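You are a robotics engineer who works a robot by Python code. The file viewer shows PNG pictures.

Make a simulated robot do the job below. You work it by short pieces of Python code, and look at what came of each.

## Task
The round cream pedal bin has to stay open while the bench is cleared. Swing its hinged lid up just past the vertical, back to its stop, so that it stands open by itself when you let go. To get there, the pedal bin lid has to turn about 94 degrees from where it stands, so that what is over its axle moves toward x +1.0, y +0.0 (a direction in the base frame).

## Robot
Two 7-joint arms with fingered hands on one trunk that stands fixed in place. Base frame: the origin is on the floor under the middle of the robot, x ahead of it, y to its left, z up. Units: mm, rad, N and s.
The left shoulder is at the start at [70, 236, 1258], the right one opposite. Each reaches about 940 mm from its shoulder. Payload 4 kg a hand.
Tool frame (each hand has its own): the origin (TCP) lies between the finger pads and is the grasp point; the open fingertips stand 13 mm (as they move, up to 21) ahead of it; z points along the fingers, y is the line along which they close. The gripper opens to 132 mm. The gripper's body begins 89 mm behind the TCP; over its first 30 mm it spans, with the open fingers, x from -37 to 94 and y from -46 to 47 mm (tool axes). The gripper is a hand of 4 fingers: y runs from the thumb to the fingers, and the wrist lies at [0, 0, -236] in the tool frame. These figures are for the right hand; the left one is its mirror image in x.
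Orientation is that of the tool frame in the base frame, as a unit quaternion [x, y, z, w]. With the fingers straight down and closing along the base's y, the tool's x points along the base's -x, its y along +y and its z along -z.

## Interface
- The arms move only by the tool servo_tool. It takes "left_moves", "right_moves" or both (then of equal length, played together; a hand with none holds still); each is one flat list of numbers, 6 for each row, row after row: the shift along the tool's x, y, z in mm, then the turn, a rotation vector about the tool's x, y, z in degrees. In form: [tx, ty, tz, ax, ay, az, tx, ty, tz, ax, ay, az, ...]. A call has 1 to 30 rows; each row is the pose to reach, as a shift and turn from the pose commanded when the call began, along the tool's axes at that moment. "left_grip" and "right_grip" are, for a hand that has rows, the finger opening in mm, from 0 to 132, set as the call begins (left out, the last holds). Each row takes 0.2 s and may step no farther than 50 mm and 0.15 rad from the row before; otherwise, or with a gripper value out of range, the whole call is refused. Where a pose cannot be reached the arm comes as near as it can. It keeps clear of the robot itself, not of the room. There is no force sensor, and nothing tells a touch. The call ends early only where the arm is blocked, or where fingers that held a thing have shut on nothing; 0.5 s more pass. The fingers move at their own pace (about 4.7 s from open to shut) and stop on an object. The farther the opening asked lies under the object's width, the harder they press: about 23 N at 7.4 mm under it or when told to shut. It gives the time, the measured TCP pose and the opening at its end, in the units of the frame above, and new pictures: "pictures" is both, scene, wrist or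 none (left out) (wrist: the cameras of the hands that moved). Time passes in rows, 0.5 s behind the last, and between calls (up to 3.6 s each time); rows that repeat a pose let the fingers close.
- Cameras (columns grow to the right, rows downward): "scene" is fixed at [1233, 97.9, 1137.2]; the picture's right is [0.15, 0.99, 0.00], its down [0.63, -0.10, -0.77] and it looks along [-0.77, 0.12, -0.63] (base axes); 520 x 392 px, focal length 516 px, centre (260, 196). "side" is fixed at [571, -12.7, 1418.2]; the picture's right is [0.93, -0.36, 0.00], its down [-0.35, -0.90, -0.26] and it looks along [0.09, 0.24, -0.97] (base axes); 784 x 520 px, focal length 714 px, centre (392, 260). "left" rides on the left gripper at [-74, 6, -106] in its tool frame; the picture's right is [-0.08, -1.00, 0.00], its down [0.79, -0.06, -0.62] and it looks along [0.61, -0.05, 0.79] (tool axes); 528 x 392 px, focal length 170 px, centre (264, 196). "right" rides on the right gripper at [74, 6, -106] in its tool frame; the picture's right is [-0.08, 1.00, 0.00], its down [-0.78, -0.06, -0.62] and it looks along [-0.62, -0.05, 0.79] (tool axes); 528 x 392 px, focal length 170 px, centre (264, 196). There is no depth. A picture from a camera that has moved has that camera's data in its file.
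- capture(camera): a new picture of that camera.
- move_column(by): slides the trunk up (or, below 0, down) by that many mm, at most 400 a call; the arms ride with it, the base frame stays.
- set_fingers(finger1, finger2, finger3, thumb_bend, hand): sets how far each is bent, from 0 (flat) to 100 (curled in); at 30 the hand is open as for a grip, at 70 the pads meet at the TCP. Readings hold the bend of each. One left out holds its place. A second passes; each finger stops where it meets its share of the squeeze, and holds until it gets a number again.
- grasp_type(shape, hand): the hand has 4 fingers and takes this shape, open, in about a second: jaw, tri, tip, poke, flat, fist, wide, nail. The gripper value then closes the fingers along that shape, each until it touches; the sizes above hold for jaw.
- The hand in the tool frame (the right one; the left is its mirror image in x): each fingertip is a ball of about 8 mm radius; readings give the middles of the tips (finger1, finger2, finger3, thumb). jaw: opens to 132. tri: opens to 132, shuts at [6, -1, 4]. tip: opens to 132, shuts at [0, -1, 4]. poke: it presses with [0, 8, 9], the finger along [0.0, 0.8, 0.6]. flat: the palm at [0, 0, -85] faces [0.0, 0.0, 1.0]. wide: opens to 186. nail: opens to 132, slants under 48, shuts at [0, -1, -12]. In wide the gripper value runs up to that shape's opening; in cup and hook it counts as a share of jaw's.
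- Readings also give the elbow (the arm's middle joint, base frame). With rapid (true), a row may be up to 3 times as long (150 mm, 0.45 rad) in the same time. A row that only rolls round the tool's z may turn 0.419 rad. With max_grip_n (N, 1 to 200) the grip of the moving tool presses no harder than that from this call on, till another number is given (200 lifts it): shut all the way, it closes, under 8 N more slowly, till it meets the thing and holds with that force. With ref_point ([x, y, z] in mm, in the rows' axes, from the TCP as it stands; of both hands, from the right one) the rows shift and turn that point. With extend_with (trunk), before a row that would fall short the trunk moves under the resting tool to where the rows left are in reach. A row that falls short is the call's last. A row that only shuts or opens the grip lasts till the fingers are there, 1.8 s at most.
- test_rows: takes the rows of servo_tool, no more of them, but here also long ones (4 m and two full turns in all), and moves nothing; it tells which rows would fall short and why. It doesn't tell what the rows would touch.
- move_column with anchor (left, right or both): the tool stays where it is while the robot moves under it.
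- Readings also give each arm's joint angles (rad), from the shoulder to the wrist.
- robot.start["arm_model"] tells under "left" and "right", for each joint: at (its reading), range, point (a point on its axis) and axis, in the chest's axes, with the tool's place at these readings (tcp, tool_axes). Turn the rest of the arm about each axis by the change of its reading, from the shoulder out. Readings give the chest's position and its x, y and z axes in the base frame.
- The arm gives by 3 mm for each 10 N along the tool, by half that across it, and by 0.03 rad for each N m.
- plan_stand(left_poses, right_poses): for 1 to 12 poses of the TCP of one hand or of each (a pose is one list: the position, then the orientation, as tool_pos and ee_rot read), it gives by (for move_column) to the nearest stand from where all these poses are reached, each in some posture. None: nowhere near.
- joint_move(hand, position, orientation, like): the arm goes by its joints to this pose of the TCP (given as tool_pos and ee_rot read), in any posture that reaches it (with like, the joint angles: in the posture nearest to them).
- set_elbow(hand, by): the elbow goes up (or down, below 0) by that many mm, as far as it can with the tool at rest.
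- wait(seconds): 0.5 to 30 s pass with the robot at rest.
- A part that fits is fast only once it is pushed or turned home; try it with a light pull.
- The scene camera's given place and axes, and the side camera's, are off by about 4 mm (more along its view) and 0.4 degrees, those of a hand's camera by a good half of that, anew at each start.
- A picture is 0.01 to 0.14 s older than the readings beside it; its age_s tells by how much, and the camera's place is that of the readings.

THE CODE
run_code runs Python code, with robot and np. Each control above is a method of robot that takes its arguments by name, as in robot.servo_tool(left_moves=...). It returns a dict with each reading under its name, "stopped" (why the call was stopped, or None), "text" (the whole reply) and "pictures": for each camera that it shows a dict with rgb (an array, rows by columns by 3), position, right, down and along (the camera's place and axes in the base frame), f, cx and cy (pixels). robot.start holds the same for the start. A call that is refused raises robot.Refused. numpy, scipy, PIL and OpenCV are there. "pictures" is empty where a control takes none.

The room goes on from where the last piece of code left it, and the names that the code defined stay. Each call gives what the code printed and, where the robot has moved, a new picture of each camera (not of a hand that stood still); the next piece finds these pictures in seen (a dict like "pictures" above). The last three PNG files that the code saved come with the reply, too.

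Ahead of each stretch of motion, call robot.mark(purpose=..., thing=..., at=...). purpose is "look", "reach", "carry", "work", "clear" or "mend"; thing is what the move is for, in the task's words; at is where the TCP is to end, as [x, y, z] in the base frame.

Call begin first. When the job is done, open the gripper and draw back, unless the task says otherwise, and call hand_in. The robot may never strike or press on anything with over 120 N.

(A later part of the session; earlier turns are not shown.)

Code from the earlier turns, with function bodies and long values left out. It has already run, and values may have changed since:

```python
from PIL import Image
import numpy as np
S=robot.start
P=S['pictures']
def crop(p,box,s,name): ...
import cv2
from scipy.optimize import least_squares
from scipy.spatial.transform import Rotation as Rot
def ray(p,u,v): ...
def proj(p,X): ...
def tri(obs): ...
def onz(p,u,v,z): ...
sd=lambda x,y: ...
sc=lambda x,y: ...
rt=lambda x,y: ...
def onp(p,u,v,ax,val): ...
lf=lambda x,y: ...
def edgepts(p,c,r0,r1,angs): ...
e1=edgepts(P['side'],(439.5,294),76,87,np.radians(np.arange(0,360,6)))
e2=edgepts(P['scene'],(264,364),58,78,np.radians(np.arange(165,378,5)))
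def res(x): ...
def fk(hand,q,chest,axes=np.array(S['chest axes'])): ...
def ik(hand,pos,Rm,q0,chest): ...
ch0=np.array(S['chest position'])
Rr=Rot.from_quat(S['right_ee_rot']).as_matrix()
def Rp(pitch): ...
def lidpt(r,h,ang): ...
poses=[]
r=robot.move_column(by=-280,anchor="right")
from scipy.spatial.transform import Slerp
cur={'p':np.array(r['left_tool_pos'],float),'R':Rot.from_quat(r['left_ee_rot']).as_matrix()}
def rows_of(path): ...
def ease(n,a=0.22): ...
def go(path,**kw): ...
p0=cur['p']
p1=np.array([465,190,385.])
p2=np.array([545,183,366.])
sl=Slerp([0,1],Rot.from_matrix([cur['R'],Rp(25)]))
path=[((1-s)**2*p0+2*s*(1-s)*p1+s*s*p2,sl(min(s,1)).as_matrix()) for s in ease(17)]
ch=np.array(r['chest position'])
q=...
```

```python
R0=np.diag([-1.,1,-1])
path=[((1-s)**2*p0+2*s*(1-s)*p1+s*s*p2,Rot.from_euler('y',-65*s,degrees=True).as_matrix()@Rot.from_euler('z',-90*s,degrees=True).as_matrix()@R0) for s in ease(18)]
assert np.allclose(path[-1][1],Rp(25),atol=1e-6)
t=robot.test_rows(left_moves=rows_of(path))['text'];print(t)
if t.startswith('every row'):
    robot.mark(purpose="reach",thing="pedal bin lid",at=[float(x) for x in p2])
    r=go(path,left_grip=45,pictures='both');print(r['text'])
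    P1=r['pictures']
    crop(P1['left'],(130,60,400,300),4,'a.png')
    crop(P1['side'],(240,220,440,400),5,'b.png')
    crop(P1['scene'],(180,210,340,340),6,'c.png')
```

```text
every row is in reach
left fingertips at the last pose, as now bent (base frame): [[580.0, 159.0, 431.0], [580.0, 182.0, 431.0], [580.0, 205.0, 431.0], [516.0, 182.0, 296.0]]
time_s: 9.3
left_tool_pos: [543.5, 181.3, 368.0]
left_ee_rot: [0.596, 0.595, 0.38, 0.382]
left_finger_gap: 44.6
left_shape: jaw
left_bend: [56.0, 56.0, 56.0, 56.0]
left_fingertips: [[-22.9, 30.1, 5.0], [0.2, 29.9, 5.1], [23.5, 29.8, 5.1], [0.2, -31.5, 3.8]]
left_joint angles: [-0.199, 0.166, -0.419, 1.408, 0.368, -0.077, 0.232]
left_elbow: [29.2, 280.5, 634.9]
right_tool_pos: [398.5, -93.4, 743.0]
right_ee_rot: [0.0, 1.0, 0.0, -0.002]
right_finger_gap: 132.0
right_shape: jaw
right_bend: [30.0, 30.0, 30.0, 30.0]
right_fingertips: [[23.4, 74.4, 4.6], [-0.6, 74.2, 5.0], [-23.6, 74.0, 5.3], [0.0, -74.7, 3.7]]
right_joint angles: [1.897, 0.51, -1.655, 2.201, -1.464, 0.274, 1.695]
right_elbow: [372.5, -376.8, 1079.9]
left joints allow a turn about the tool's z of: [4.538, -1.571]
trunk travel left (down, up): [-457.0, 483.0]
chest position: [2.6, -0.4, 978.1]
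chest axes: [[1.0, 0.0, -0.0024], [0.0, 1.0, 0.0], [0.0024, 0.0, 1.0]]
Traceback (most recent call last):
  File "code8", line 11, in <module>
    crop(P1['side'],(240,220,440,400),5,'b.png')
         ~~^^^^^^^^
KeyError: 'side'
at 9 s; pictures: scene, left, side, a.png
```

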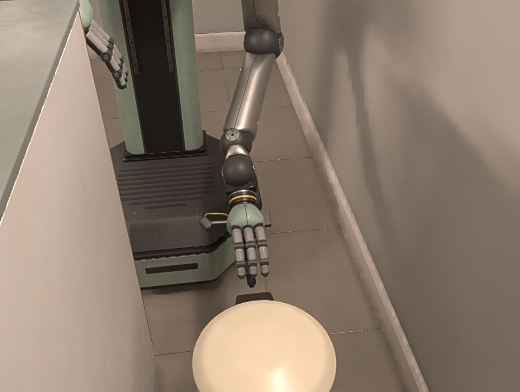

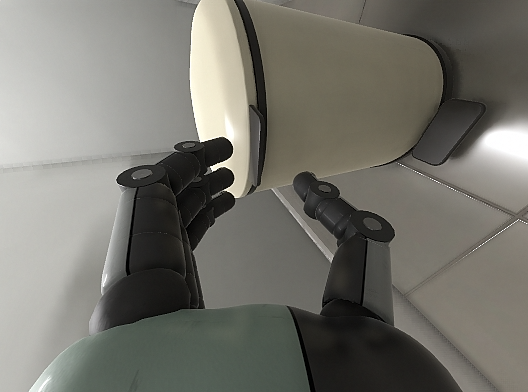

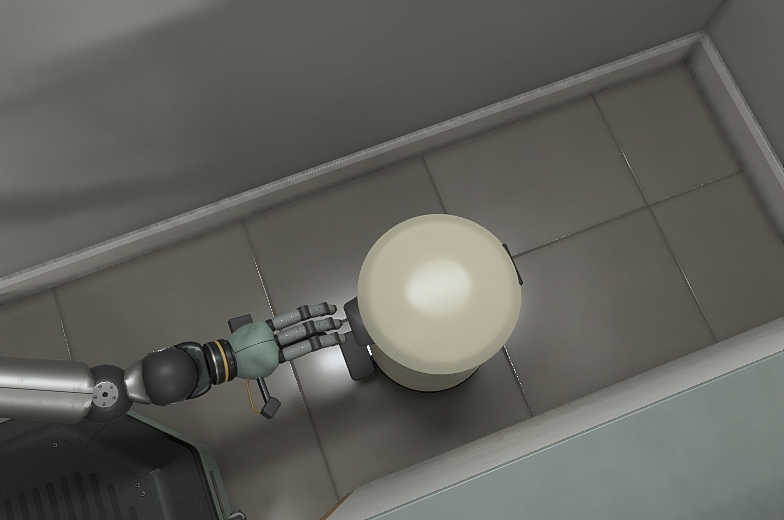

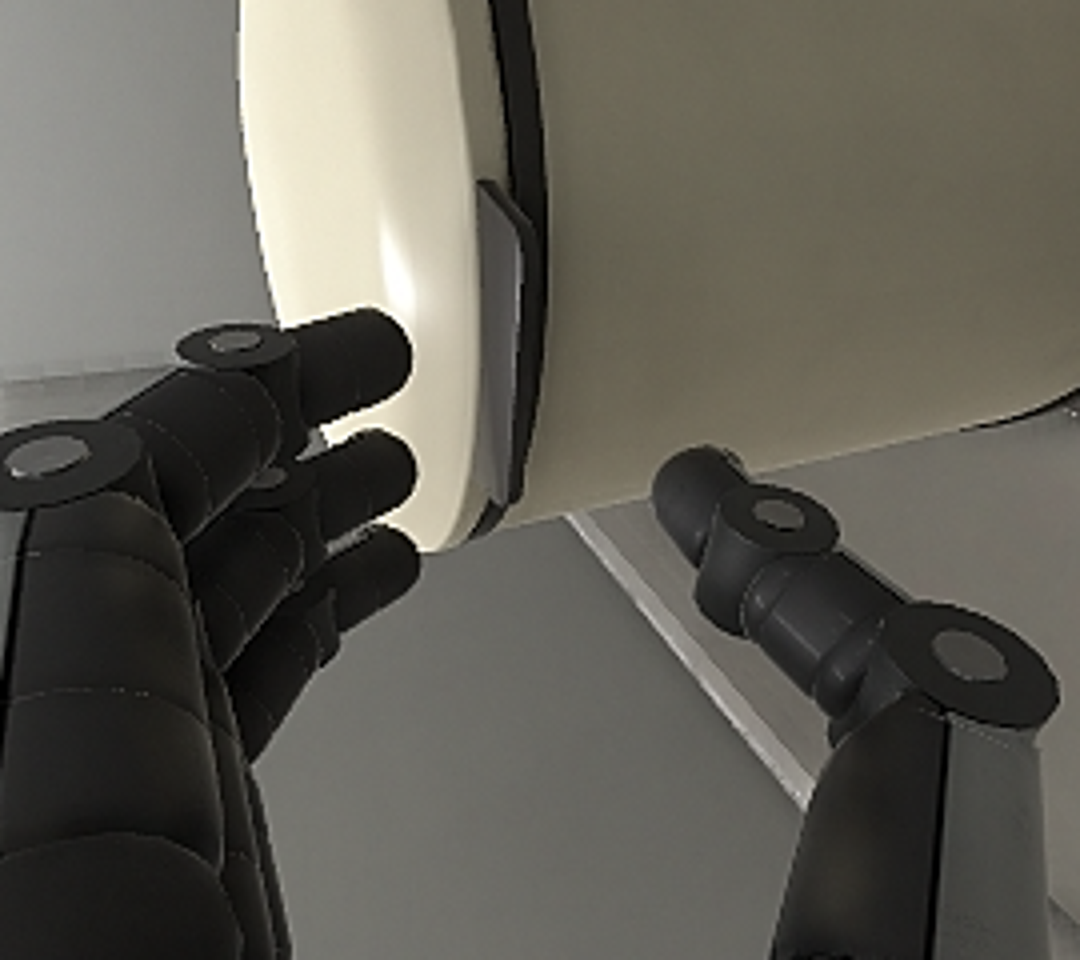

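```python
from PIL import ImageDraw
P1=dict(seen)
def tips(r):
    return Rot.from_quat(r['left_ee_rot']).apply(np.array(r['left_fingertips']))+np.array(r['left_tool_pos'])
T=tips(r);print(T)
def over(p,box,s,name,pts=(),lines=(),gain=1.0):
    im=Image.fromarray((255*(p['rgb']/255.)**(1/gain)).astype(np.uint8)).crop(box);im=im.resize((im.width*s,im.height*s),Image.BICUBIC);d=ImageDraw.Draw(im)
    for X in pts:
        u,v=(proj(p,X)-box[:2])*s;d.ellipse([u-3,v-3,u+3,v+3],fill='red')
    for L in lines:
        uv=(proj(p,L)-box[:2])*s;d.line([tuple(x) for x in uv],fill='cyan',width=1)
    im.save(name)
l1=lambda x,y:(P1['left'],130+x/4,60+y/4)
print('tab -y',tri([sd(188,781),sc(400,152),l1(522,228)]))
print('tab +y',tri([sd(113,573),sc(601,129),l1(508,504)]))
print('root -y',tri([sd(275,768),sc(391,207),l1(477,181)]))
for xy in [(522,228),(538,230),(477,181),(493,180)]: print(onp(*l1(*xy),1,150 if xy[1]>200 else 145))
for xy in [(508,504),(521,500)]: print(onp(*l1(*xy),1,217))
a=np.radians(np.arange(0,361,4))
circ=lambda z,R:np.c_[723.5+R*np.cos(a),182.7+R*np.sin(a),z+0*a]
tab=np.array([[604,145,356],[579,150.5,352.5],[579,217.5,352.5],[604,221,356]])
over(P1['left'],(170,0,370,240),5,'a.png',T,[tab,circ(354,125),circ(340,123)],gain=1.5)
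over(P1['side'],(260,260,400,400),7,'b.png',T,[tab,circ(354,125)],gain=1.5)
over(P1['scene'],(210,230,310,330),9,'c.png',T,[tab,circ(354,125)],gain=1.5)
```

```text
[[560.59 158.39 393.27]
 [560.66 181.49 393.01]
 [560.68 204.79 392.88]
 [533.75 181.48 337.81]]
tab -y (array([580.46, 147.61, 355.51]), [array([1.6, 0.5]), array([-2. , -0.1]), array([0.3, 7.4])])
tab +y (array([581.48, 215.21, 354.59]), [array([1.7, 0.5]), array([-1. ,  0.3]), array([0. , 4.1])])
root -y (array([604.54, 142.44, 356.85]), [array([0.5, 0.4]), array([-1.8,  0.4]), array([-0.3,  5.4])])
[612.31 150.   341.52]
[610.06 150.   338.19]
[641.01 145.   342.59]
[642.28 145.   337.39]
[590.95 217.   350.48]
[591.62 217.   346.18]
at 9 s; pictures: a.png, b.png, c.png
```

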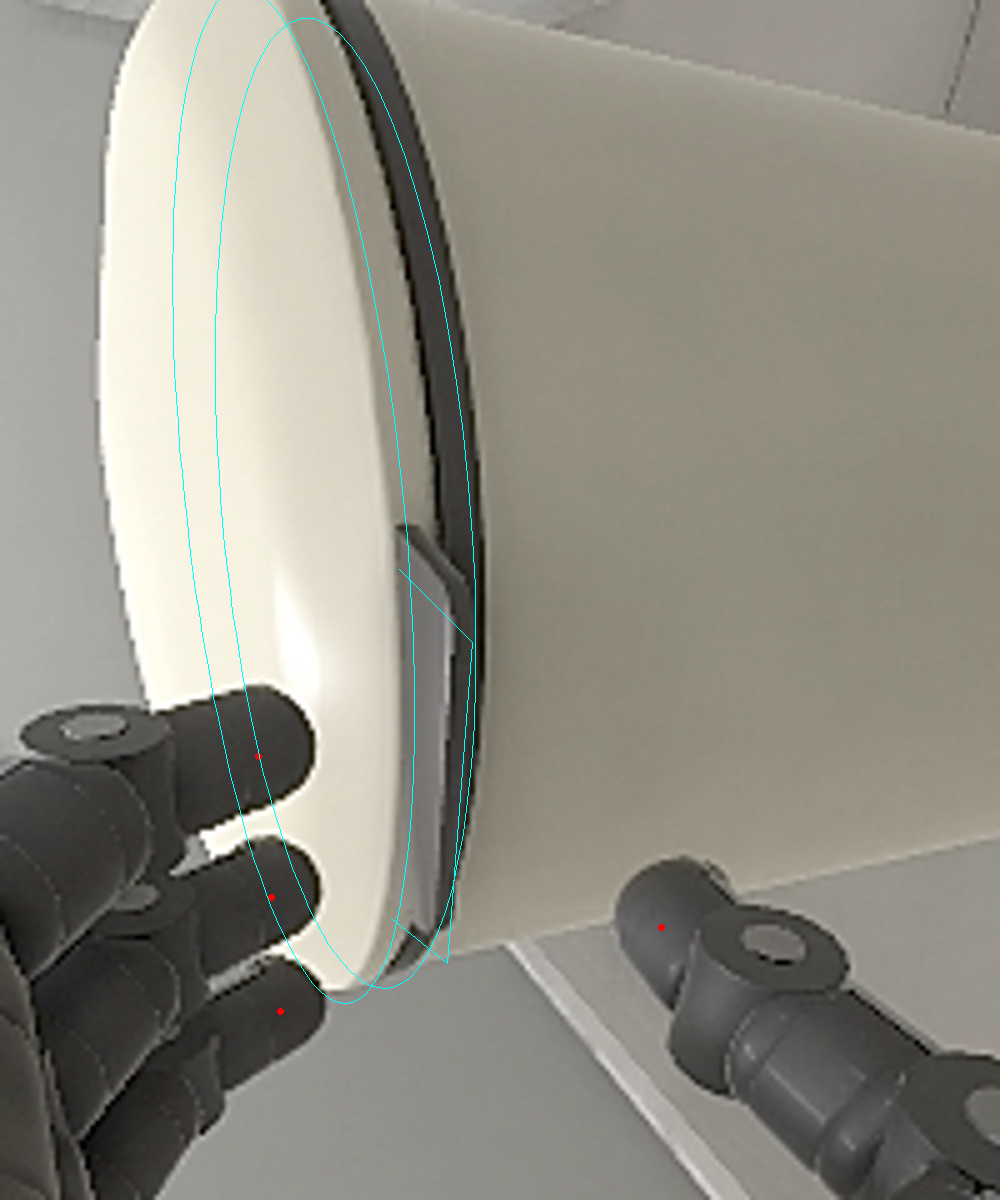

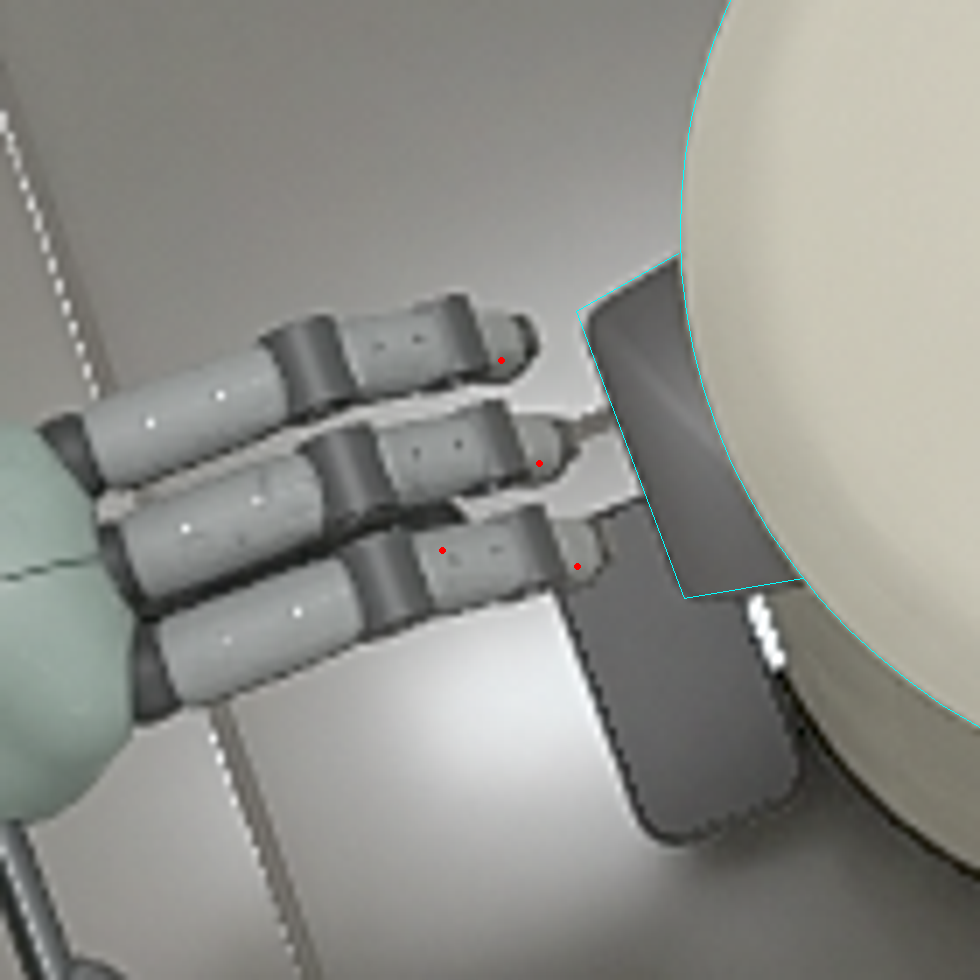

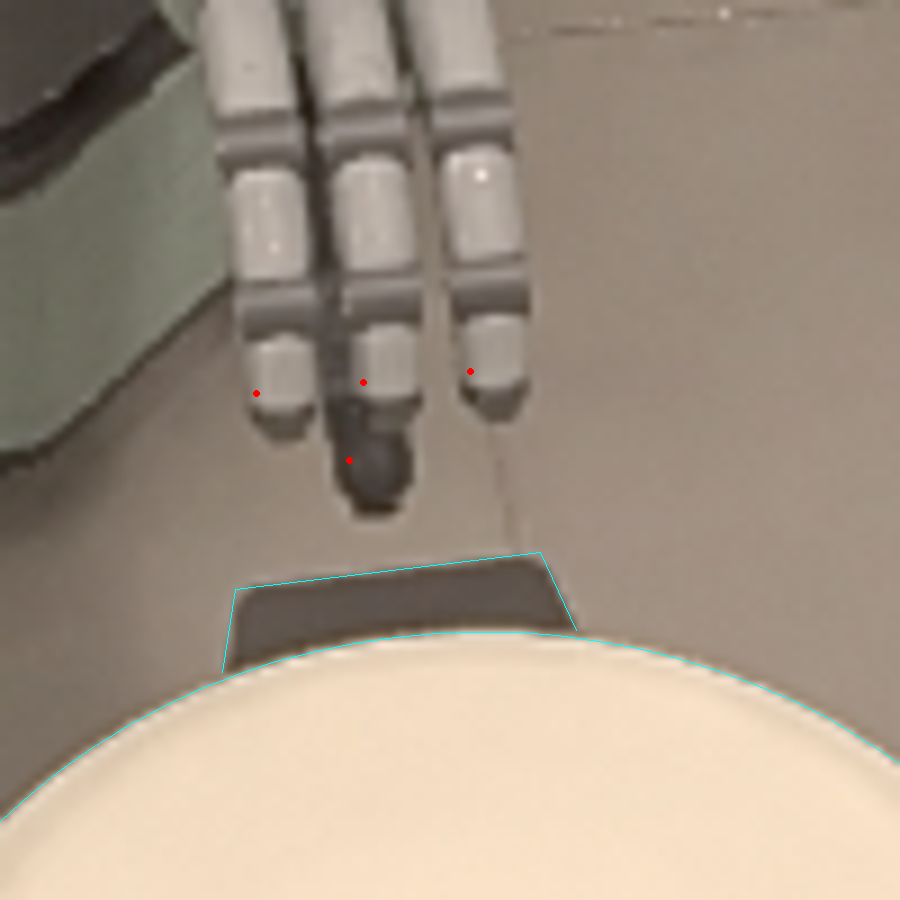

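```python
def calib(p,uvs,X):
    def rs(d):
        q=dict(p);q['position']=p['position']+d
        return np.r_[(proj(q,X)-uvs).ravel(),0.1*d]
    return least_squares(rs,np.zeros(3)).x
dS=calib(P1['side'],np.array([(575,551),(539,448),(502,346)])/7+[260,260],T[:3])
dC=calib(P1['scene'],np.array([(283,406),(390,395),(495,386),(374,466)])/9+[210,230],T)
dL=calib(P1['left'],np.array([(263,740),(273,883),(282,1000),(668,912)])/5+[170,0],T)
print(dS,dC,dL)
def fix(Pp):
    o={}
    for k,d in (('side',dS),('scene',dC),('left',dL)):
        if k in Pp: o[k]=dict(Pp[k]);o[k]['position']=Pp[k]['position']+d
    return o
F=fix(P1)
sd=lambda x,y:(F['side'],320+x/5,190+y/5)
sc=lambda x,y:(F['scene'],170+x/6,270+y/6)
l2=lambda x,y:(F['left'],170+x/5,y/5)
print('tab -y',tri([sd(188,781),sc(400,152),l2(452,588)]))
print('tab +y',tri([sd(113,573),sc(601,129),l2(433,935)]))
print('root -y',tri([sd(275,768),sc(391,207),l2(396,526)]))
lowrim=[(315,0),(360,130),(400,290),(428,430),(438,530)]
ringlow=[(348,0),(400,130),(445,300),(478,480),(485,600),(475,780)]
def res(x):
    r=[]
    for p,e in ((F['side'],e1),(F['scene'],e2)):
        for u,v in e:
            X=onz(p,u,v,x[2]);r.append(np.hypot(X[0]-x[0],X[1]-x[1])-x[3])
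    return np.array(r)
f=least_squares(res,[720,184,360,120],loss='soft_l1');print(f.x);C=f.x
def oncyl(p,u,v,R):
    o,d=ray(p,u,v);oo=o[:2]-C[:2];a=d[:2]@d[:2];b=oo@d[:2];c=oo@oo-R*R
    return o+d*(-b-np.sqrt(max(b*b-a*c,0)))/a
print([oncyl(*l2(*xy),C[3]).round(1) for xy in lowrim])
print([oncyl(*l2(*xy),C[3]-1).round(1) for xy in ringlow])
print(oncyl(*l2(396,526),C[3]),oncyl(*l2(416,524),C[3]))
for z in (340,350): print('hinge ends',onz(*sd(930,266),z),onz(*sd(1017,468),z),onz(*sd(910,272),z),onz(*sd(1000,478),z))
over(F['side'],(485,230,540,300),14,'a.png',gain=1.8)
```

```text
[-0.85 -2.99 -0.09] [-1.98 -5.25  2.24] [-0.14  2.39  0.59]
tab -y (array([578.37, 145.47, 357.34]), [array([0.6, 0.1]), array([-0.4, -0.2]), array([0.4, 1.6])])
tab +y (array([578.88, 212.39, 356.94]), [array([0.5, 0.5]), array([ 0.1, -0.1]), array([0. , 0.7])])
root -y (array([602.52, 140.24, 358.5 ]), [array([-0.4,  0. ]), array([-0.2,  0.3]), array([-0.5,  0.2])])
[722.12 178.24 357.91 124.37]
[array([662.7,  69. , 352.1]), array([637.2,  87.3, 352.6]), array([619.6, 107.8, 351.7]), array([609.1, 126.4, 350. ]), array([603.5, 140.9, 349.6])]
[array([669.4,  66.7, 343.8]), array([640.1,  86.1, 344.4]), array([620.4, 108.5, 343.1]), array([607.2, 133.5, 340.6]), array([601.5, 152.5, 340.1]), array([599.2, 188.3, 340. ])]
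[603.69 140.29 357.6 ] [603.78 139.99 353.79]
hinge ends [852.21 216.83 340.  ] [851.32 147.22 340.  ] [845.56 217.3  340.  ] [845.12 146.21 340.  ]
hinge ends [849.6  214.68 350.  ] [848.71 145.71 350.  ] [843.   215.13 350.  ] [842.57 144.71 350.  ]
at 9 s; pictures: a.png
```

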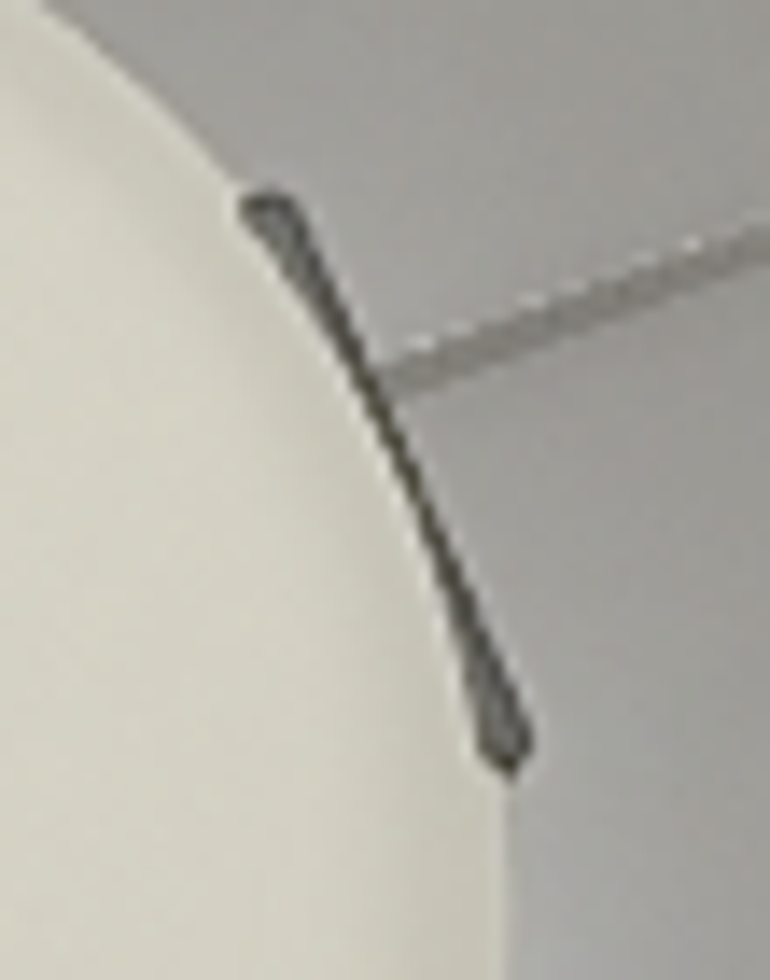

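```python
th=np.array(r['left_fingertips'][3])
off=cur['p']+cur['R']@th-T[3];print(off)
def tcp_for(X,pitch): 
    Rm=Rp(pitch);return (np.array(X)+off-Rm@th,Rm)
tgt=np.array([586,179,339.5])
path=[tcp_for(T[3]+(tgt-T[3])*s,25) for s in ease(6,0.35)]
robot.mark(purpose="reach",thing="pedal bin lid",at=[float(x) for x in path[-1][0]-off])
r=go(path,pictures='both');print(r['text']);print(tips(r))
G=fix(r['pictures'])
tab=np.array([[602.5,140.5,358],[578.5,145.5,357.2],[578.8,212.4,357.2],[602.5,217,358]])
over(G['left'],(170,80,370,280),5,'a.png',tips(r),[tab],gain=1.5)
```

```text
[ 1.38  1.72 -1.96]
time_s: 11.0
left_tool_pos: [596.1, 180.5, 366.3]
left_ee_rot: [0.596, 0.595, 0.38, 0.382]
left_finger_gap: 44.6
left_shape: jaw
left_bend: [56.0, 56.0, 56.0, 56.0]
left_fingertips: [[-22.9, 30.1, 5.0], [0.2, 29.9, 5.1], [23.5, 29.8, 5.1], [0.2, -31.5, 3.8]]
left_joint angles: [-0.066, 0.133, -0.405, 1.286, 0.33, -0.091, 0.241]
left_elbow: [77.7, 269.0, 632.1]
right_tool_pos: [398.5, -93.5, 743.0]
right_ee_rot: [0.0, 1.0, 0.0, -0.002]
right_finger_gap: 132.0
right_shape: jaw
right_bend: [30.0, 30.0, 30.0, 30.0]
right_fingertips: [[23.4, 74.4, 4.6], [-0.6, 74.2, 5.0], [-23.6, 74.0, 5.3], [0.0, -74.7, 3.7]]
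right_joint angles: [1.897, 0.51, -1.653, 2.203, -1.464, 0.274, 1.696]
right_elbow: [372.5, -376.8, 1079.9]
left joints allow a turn about the tool's z of: [4.887, -1.396]
trunk travel left (down, up): [-457.0, 483.0]
chest position: [2.9, -0.5, 978.1]
chest axes: [[1.0, 0.0, -0.0027], [0.0, 1.0, 0.0001], [0.0027, -0.0001, 1.0]]
[[613.19 157.59 391.57]
 [613.26 180.69 391.31]
 [613.28 203.99 391.18]
 [586.35 180.68 336.11]]
at 11 s; pictures: scene, left, side, a.png
```

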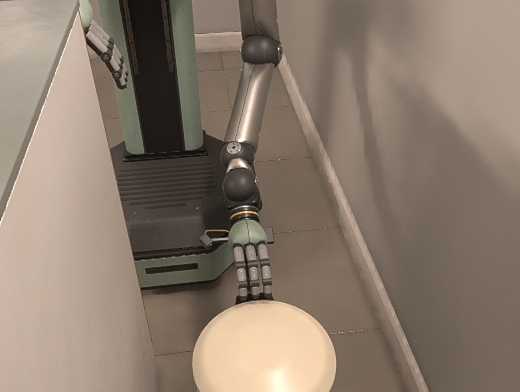

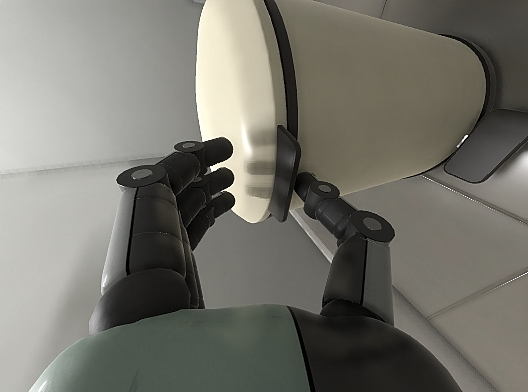

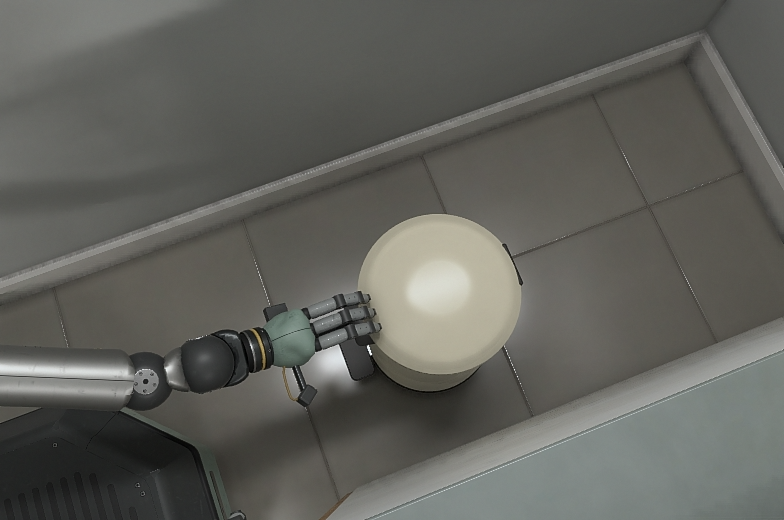

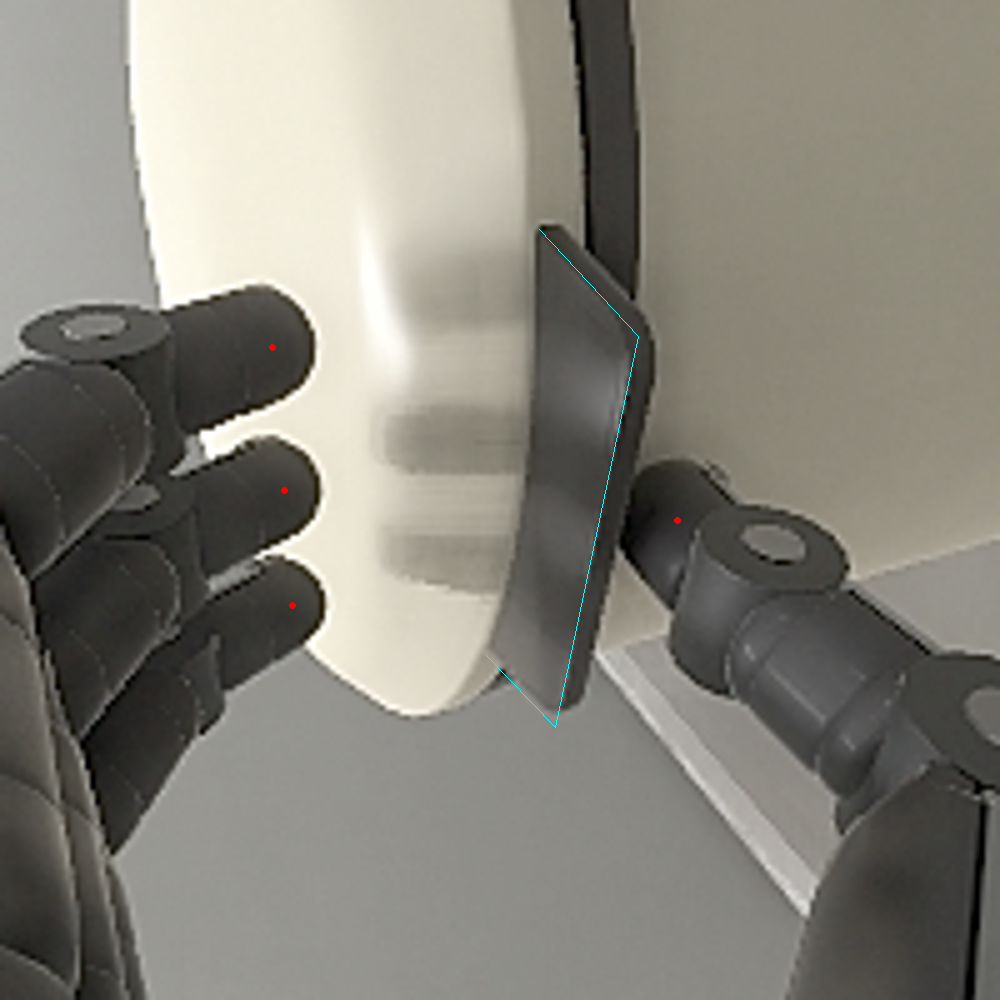

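```python
off=np.array([1.2,0.8,0.]);H=np.array([845,179,350.])
X0=cur['p']+cur['R']@th-off
a0=np.degrees(np.arctan2(X0[2]-(H[2]-5.5),H[0]-X0[0]));r0=H[0]-X0[0];print(X0,a0,r0)
def arc(ang):
    rr=np.interp(ang,[3,20],[r0,256.5]);X=lidpt(rr,-5.5,ang);X[1]=X0[1]
    return tcp_for(X,25+15*(ang-a0)/(94-a0))
path=[arc(a0+(91.5-a0)*s) for s in ease(26,0.25)]
t=robot.test_rows(left_moves=rows_of(path))['text'];print(t)
if t.startswith('every row'):
    robot.mark(purpose="work",thing="pedal bin lid",at=[float(x) for x in path[-1][0]-off])
    r=go(path,pictures='both');print(r['text']);print(tips(r))
    G=fix(r['pictures'])
    over(G['left'],(170,60,420,310),4,'a.png',tips(r),[],gain=1.5)
```

```text
[586.18 179.92 337.54] -1.5407689476844706 258.8174789574798
every row is in reach
left fingertips at the last pose, as now bent (base frame): [[886.0, 156.0, 654.0], [886.0, 179.0, 654.0], [886.0, 202.0, 654.0], [846.0, 179.0, 607.0]]
time_s: 16.5
left_tool_pos: [863.6, 179.8, 632.8]
left_ee_rot: [0.64, 0.64, 0.301, 0.301]
left_finger_gap: 44.7
left_shape: jaw
left_bend: [56.0, 56.0, 56.0, 56.0]
left_fingertips: [[-22.9, 30.1, 5.0], [0.2, 29.9, 5.1], [23.5, 29.8, 5.1], [0.1, -32.0, 3.1]]
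left_joint angles: [0.733, 0.01, -0.195, 1.068, 0.035, -0.92, 0.166]
left_elbow: [326.1, 233.7, 741.3]
right_tool_pos: [398.6, -93.5, 743.0]
right_ee_rot: [0.0, 1.0, 0.0, -0.002]
right_finger_gap: 132.0
right_shape: jaw
right_bend: [30.0, 30.0, 30.0, 30.0]
right_fingertips: [[23.4, 74.4, 4.6], [-0.6, 74.2, 5.0], [-23.6, 74.0, 5.3], [0.0, -74.7, 3.7]]
right_joint angles: [1.899, 0.51, -1.651, 2.206, -1.466, 0.278, 1.7]
right_elbow: [372.1, -379.1, 1078.4]
left joints allow a turn about the tool's z of: [5.585, -1.396]
trunk travel left (down, up): [-457.0, 483.0]
chest position: [4.6, -0.7, 977.3]
chest axes: [[1.0, 0.0, -0.004], [0.0, 1.0, 0.0001], [0.004, -0.0001, 1.0]]
[[886.65 156.9  652.8 ]
 [886.6  180.   652.58]
 [886.53 203.3  652.5 ]
 [845.58 179.9  606.17]]
at 17 s; pictures: scene, left, side, a.png
```

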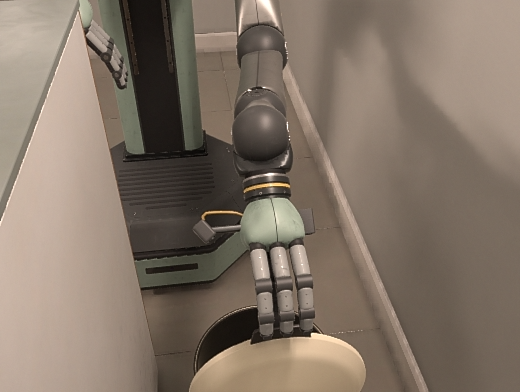

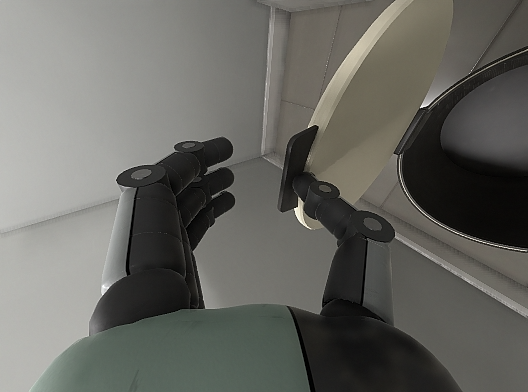

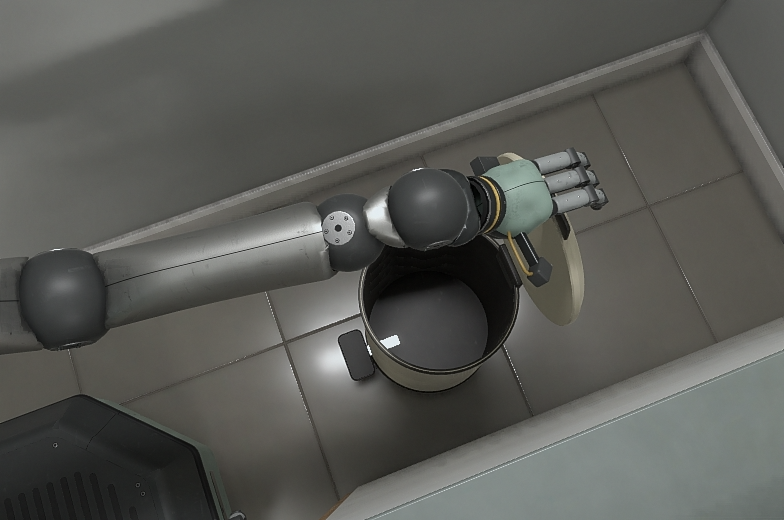

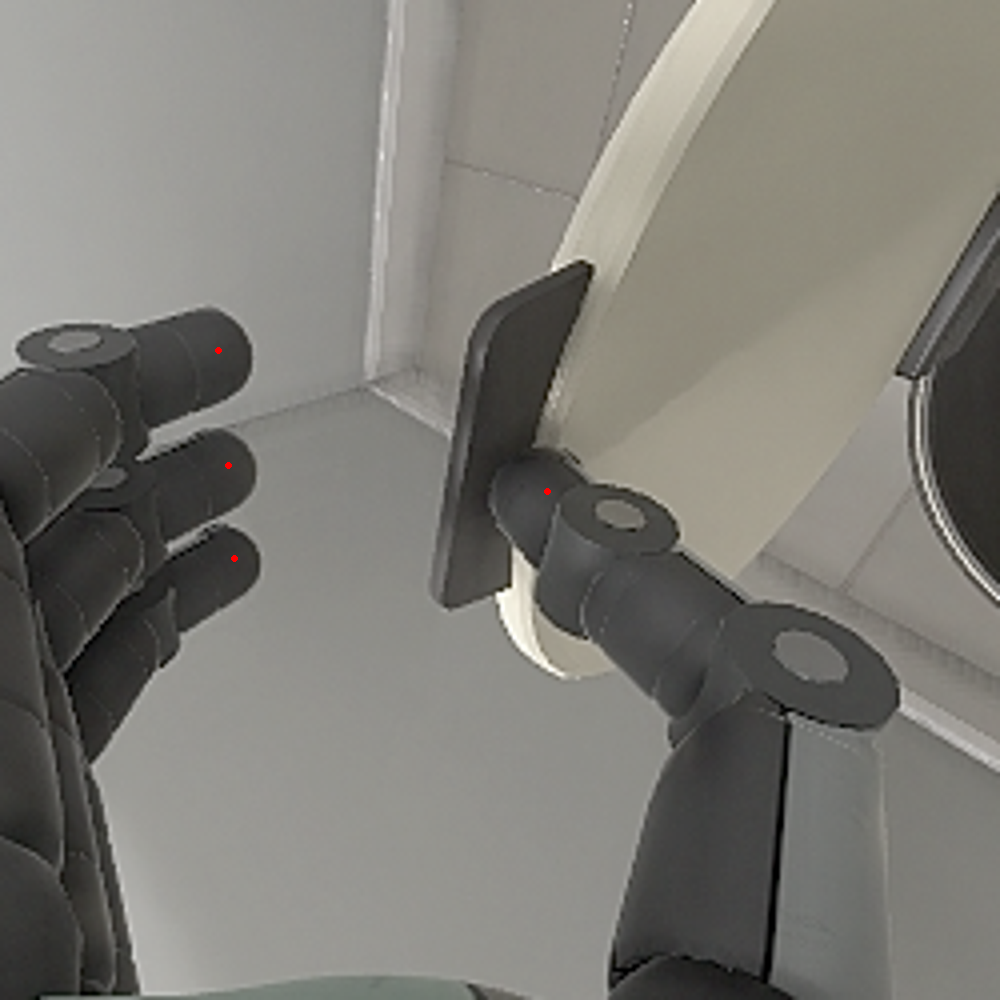

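```python
G=fix(seen)
def turn(X,ang,Hh=None):
    Hh=H if Hh is None else Hh
    return Rot.from_rotvec([0,np.radians(ang),0]).apply(np.array(X)-Hh)+Hh
a=np.radians(np.arange(0,361,2))
circ=lambda z,R:np.c_[C[0]+R*np.cos(a),C[1]+R*np.sin(a),z+0*a]
def show(G,ang,Hh=None):
    L=[turn(tab-[0,0,4],ang,Hh),turn(circ(350,124.4),ang,Hh),circ(350,123)]
    over(G['left'],(250,0,500,250),4,'a.png',[],L,gain=1.5)
    over(G['side'],(450,130,630,340),5,'b.png',[],L,gain=1.5)
    over(G['scene'],(180,295,380,392),6,'c.png',[],L,gain=1.3)
show(G,91.5)
```

```text
at 17 s; pictures: a.png, b.png, c.png
```

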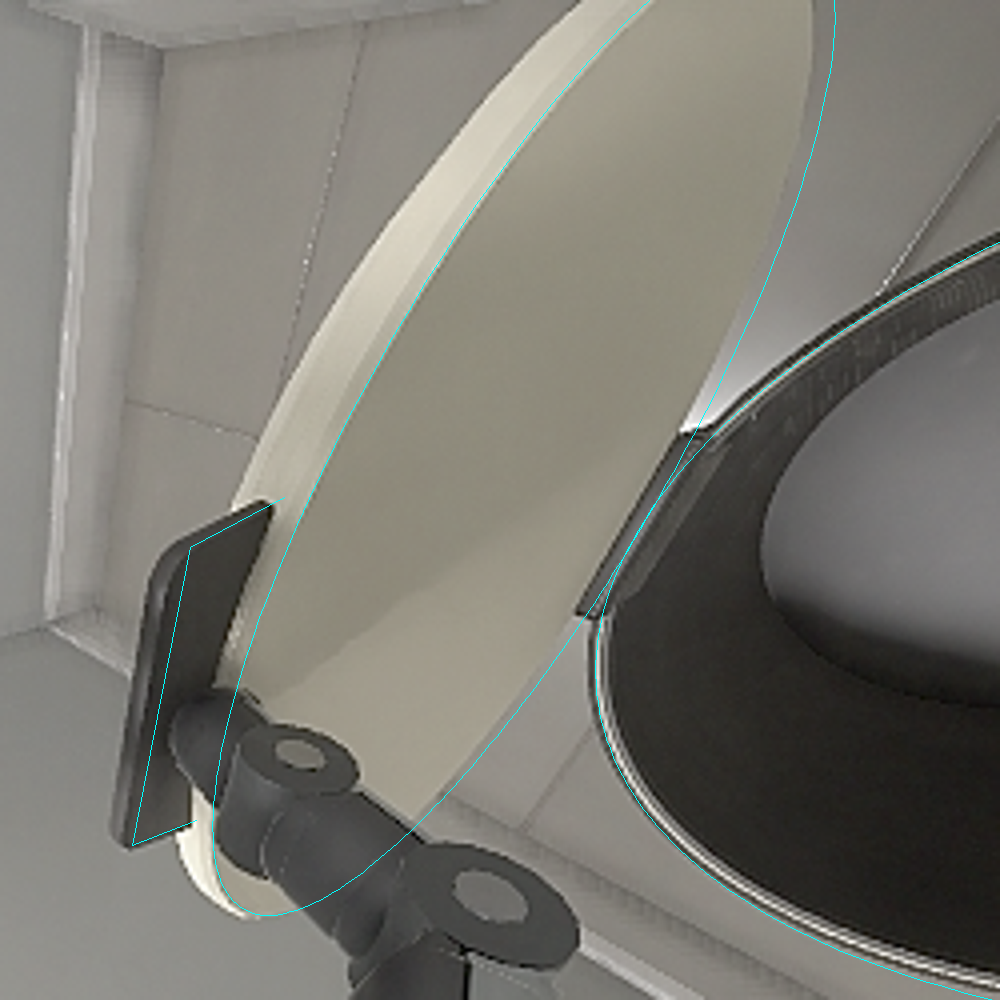

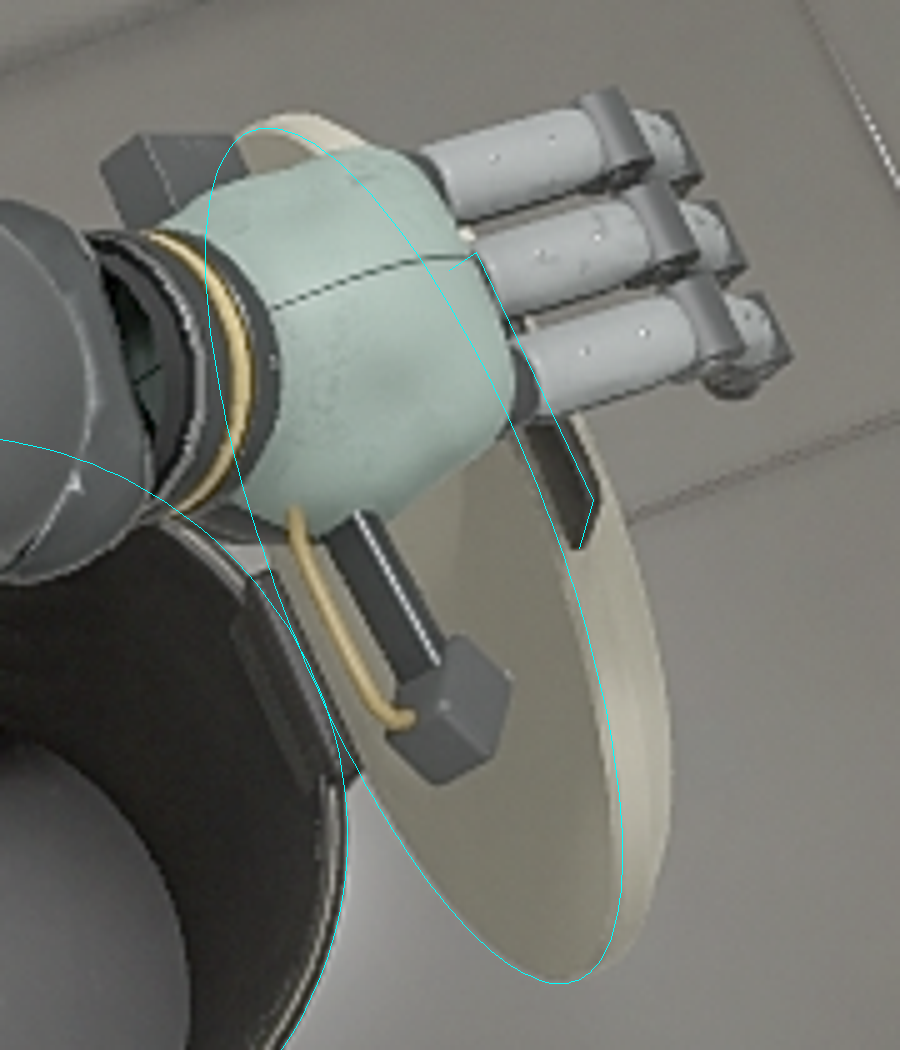

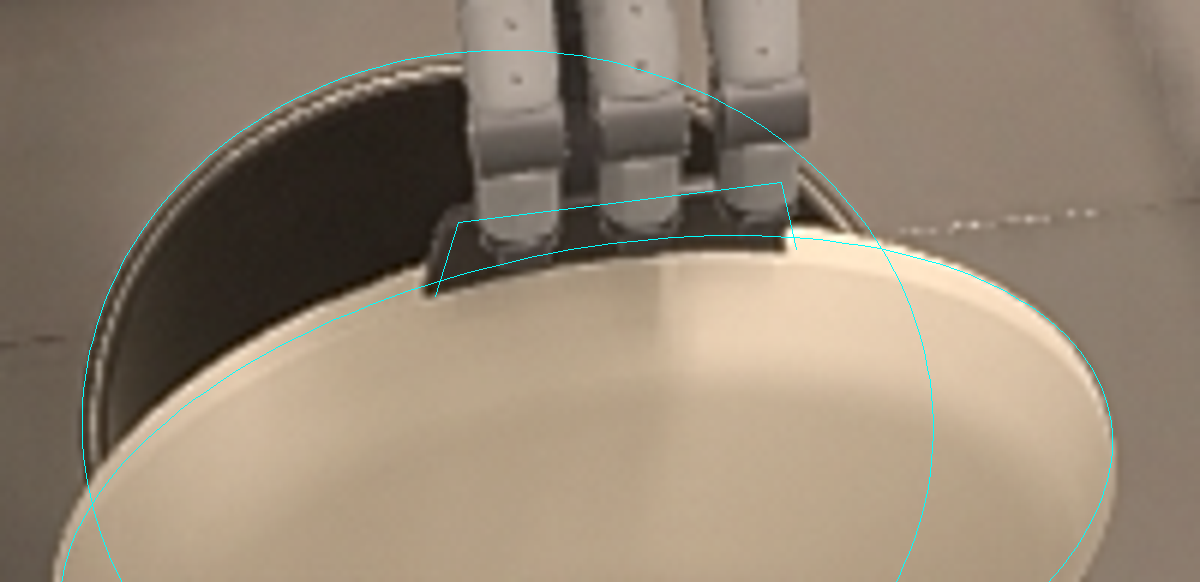

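```python
G91=G
path=[arc(91.5+3.8*s) for s in ease(5,0.3)]
robot.mark(purpose="work",thing="pedal bin lid",at=[float(x) for x in path[-1][0]-off])
r=go(path);print(r['text']);print(tips(r))
G=fix({k:robot.capture(camera=k)['pictures'][k] for k in ('left','side','scene')})
show(G,95.3)
def shift(A,B,box):
    g=lambda p:cv2.cvtColor(p['rgb'],cv2.COLOR_RGB2GRAY).astype(np.float32)[box[1]:box[3],box[0]:box[2]]
    w=np.eye(2,3,dtype=np.float32)
    cc,w=cv2.findTransformECC(g(A),g(B),w,cv2.MOTION_TRANSLATION,(3,100,1e-5),None,3);return w[:,2],round(cc,3)
print('rim',shift(G91['side'],G['side'],(385,340,490,378)),'pedal',shift(G91['side'],G['side'],(335,350,378,385)),shift(P['side'],G['side'],(335,350,378,385)))
```

```text
time_s: 17.7
left_tool_pos: [877.5, 179.7, 633.6]
left_ee_rot: [0.642, 0.641, 0.3, 0.295]
left_finger_gap: 45.8
left_shape: jaw
left_bend: [56.0, 56.0, 56.0, 56.0]
left_fingertips: [[-22.9, 30.1, 5.0], [0.2, 29.9, 5.1], [23.5, 29.8, 5.1], [-0.2, -32.7, 3.3]]
left_joint angles: [0.801, -0.002, -0.192, 0.953, 0.028, -0.887, 0.166]
left_elbow: [342.6, 230.0, 757.1]
right_tool_pos: [398.1, -93.5, 743.2]
right_ee_rot: [0.0, 1.0, 0.0, -0.002]
right_finger_gap: 132.0
right_shape: jaw
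right_bend: [30.0, 30.0, 30.0, 30.0]
right_fingertips: [[23.4, 74.4, 4.6], [-0.6, 74.2, 5.0], [-23.6, 74.0, 5.3], [0.0, -74.7, 3.7]]
right_joint angles: [1.899, 0.51, -1.651, 2.206, -1.466, 0.278, 1.7]
right_elbow: [372.1, -379.1, 1078.4]
left joints allow a turn about the tool's z of: [5.585, -1.571]
trunk travel left (down, up): [-457.0, 483.0]
chest position: [3.4, 0.6, 976.1]
chest axes: [[1.0, 0.0002, -0.0033], [-0.0002, 1.0, 0.0002], [0.0033, -0.0002, 1.0]]
[[900.8  156.7  653.19]
 [900.71 179.8  653.13]
 [900.6  203.1  653.22]
 [858.9  179.66 606.51]]
rim (array([0.03, 0.  ], dtype=float32), 0.998) pedal (array([ 0., -0.], dtype=float32), 1.0) (array([0.12, 0.32], dtype=float32), 0.958)
at 18 s; pictures: scene, left, side, a.png, b.png, c.png
```

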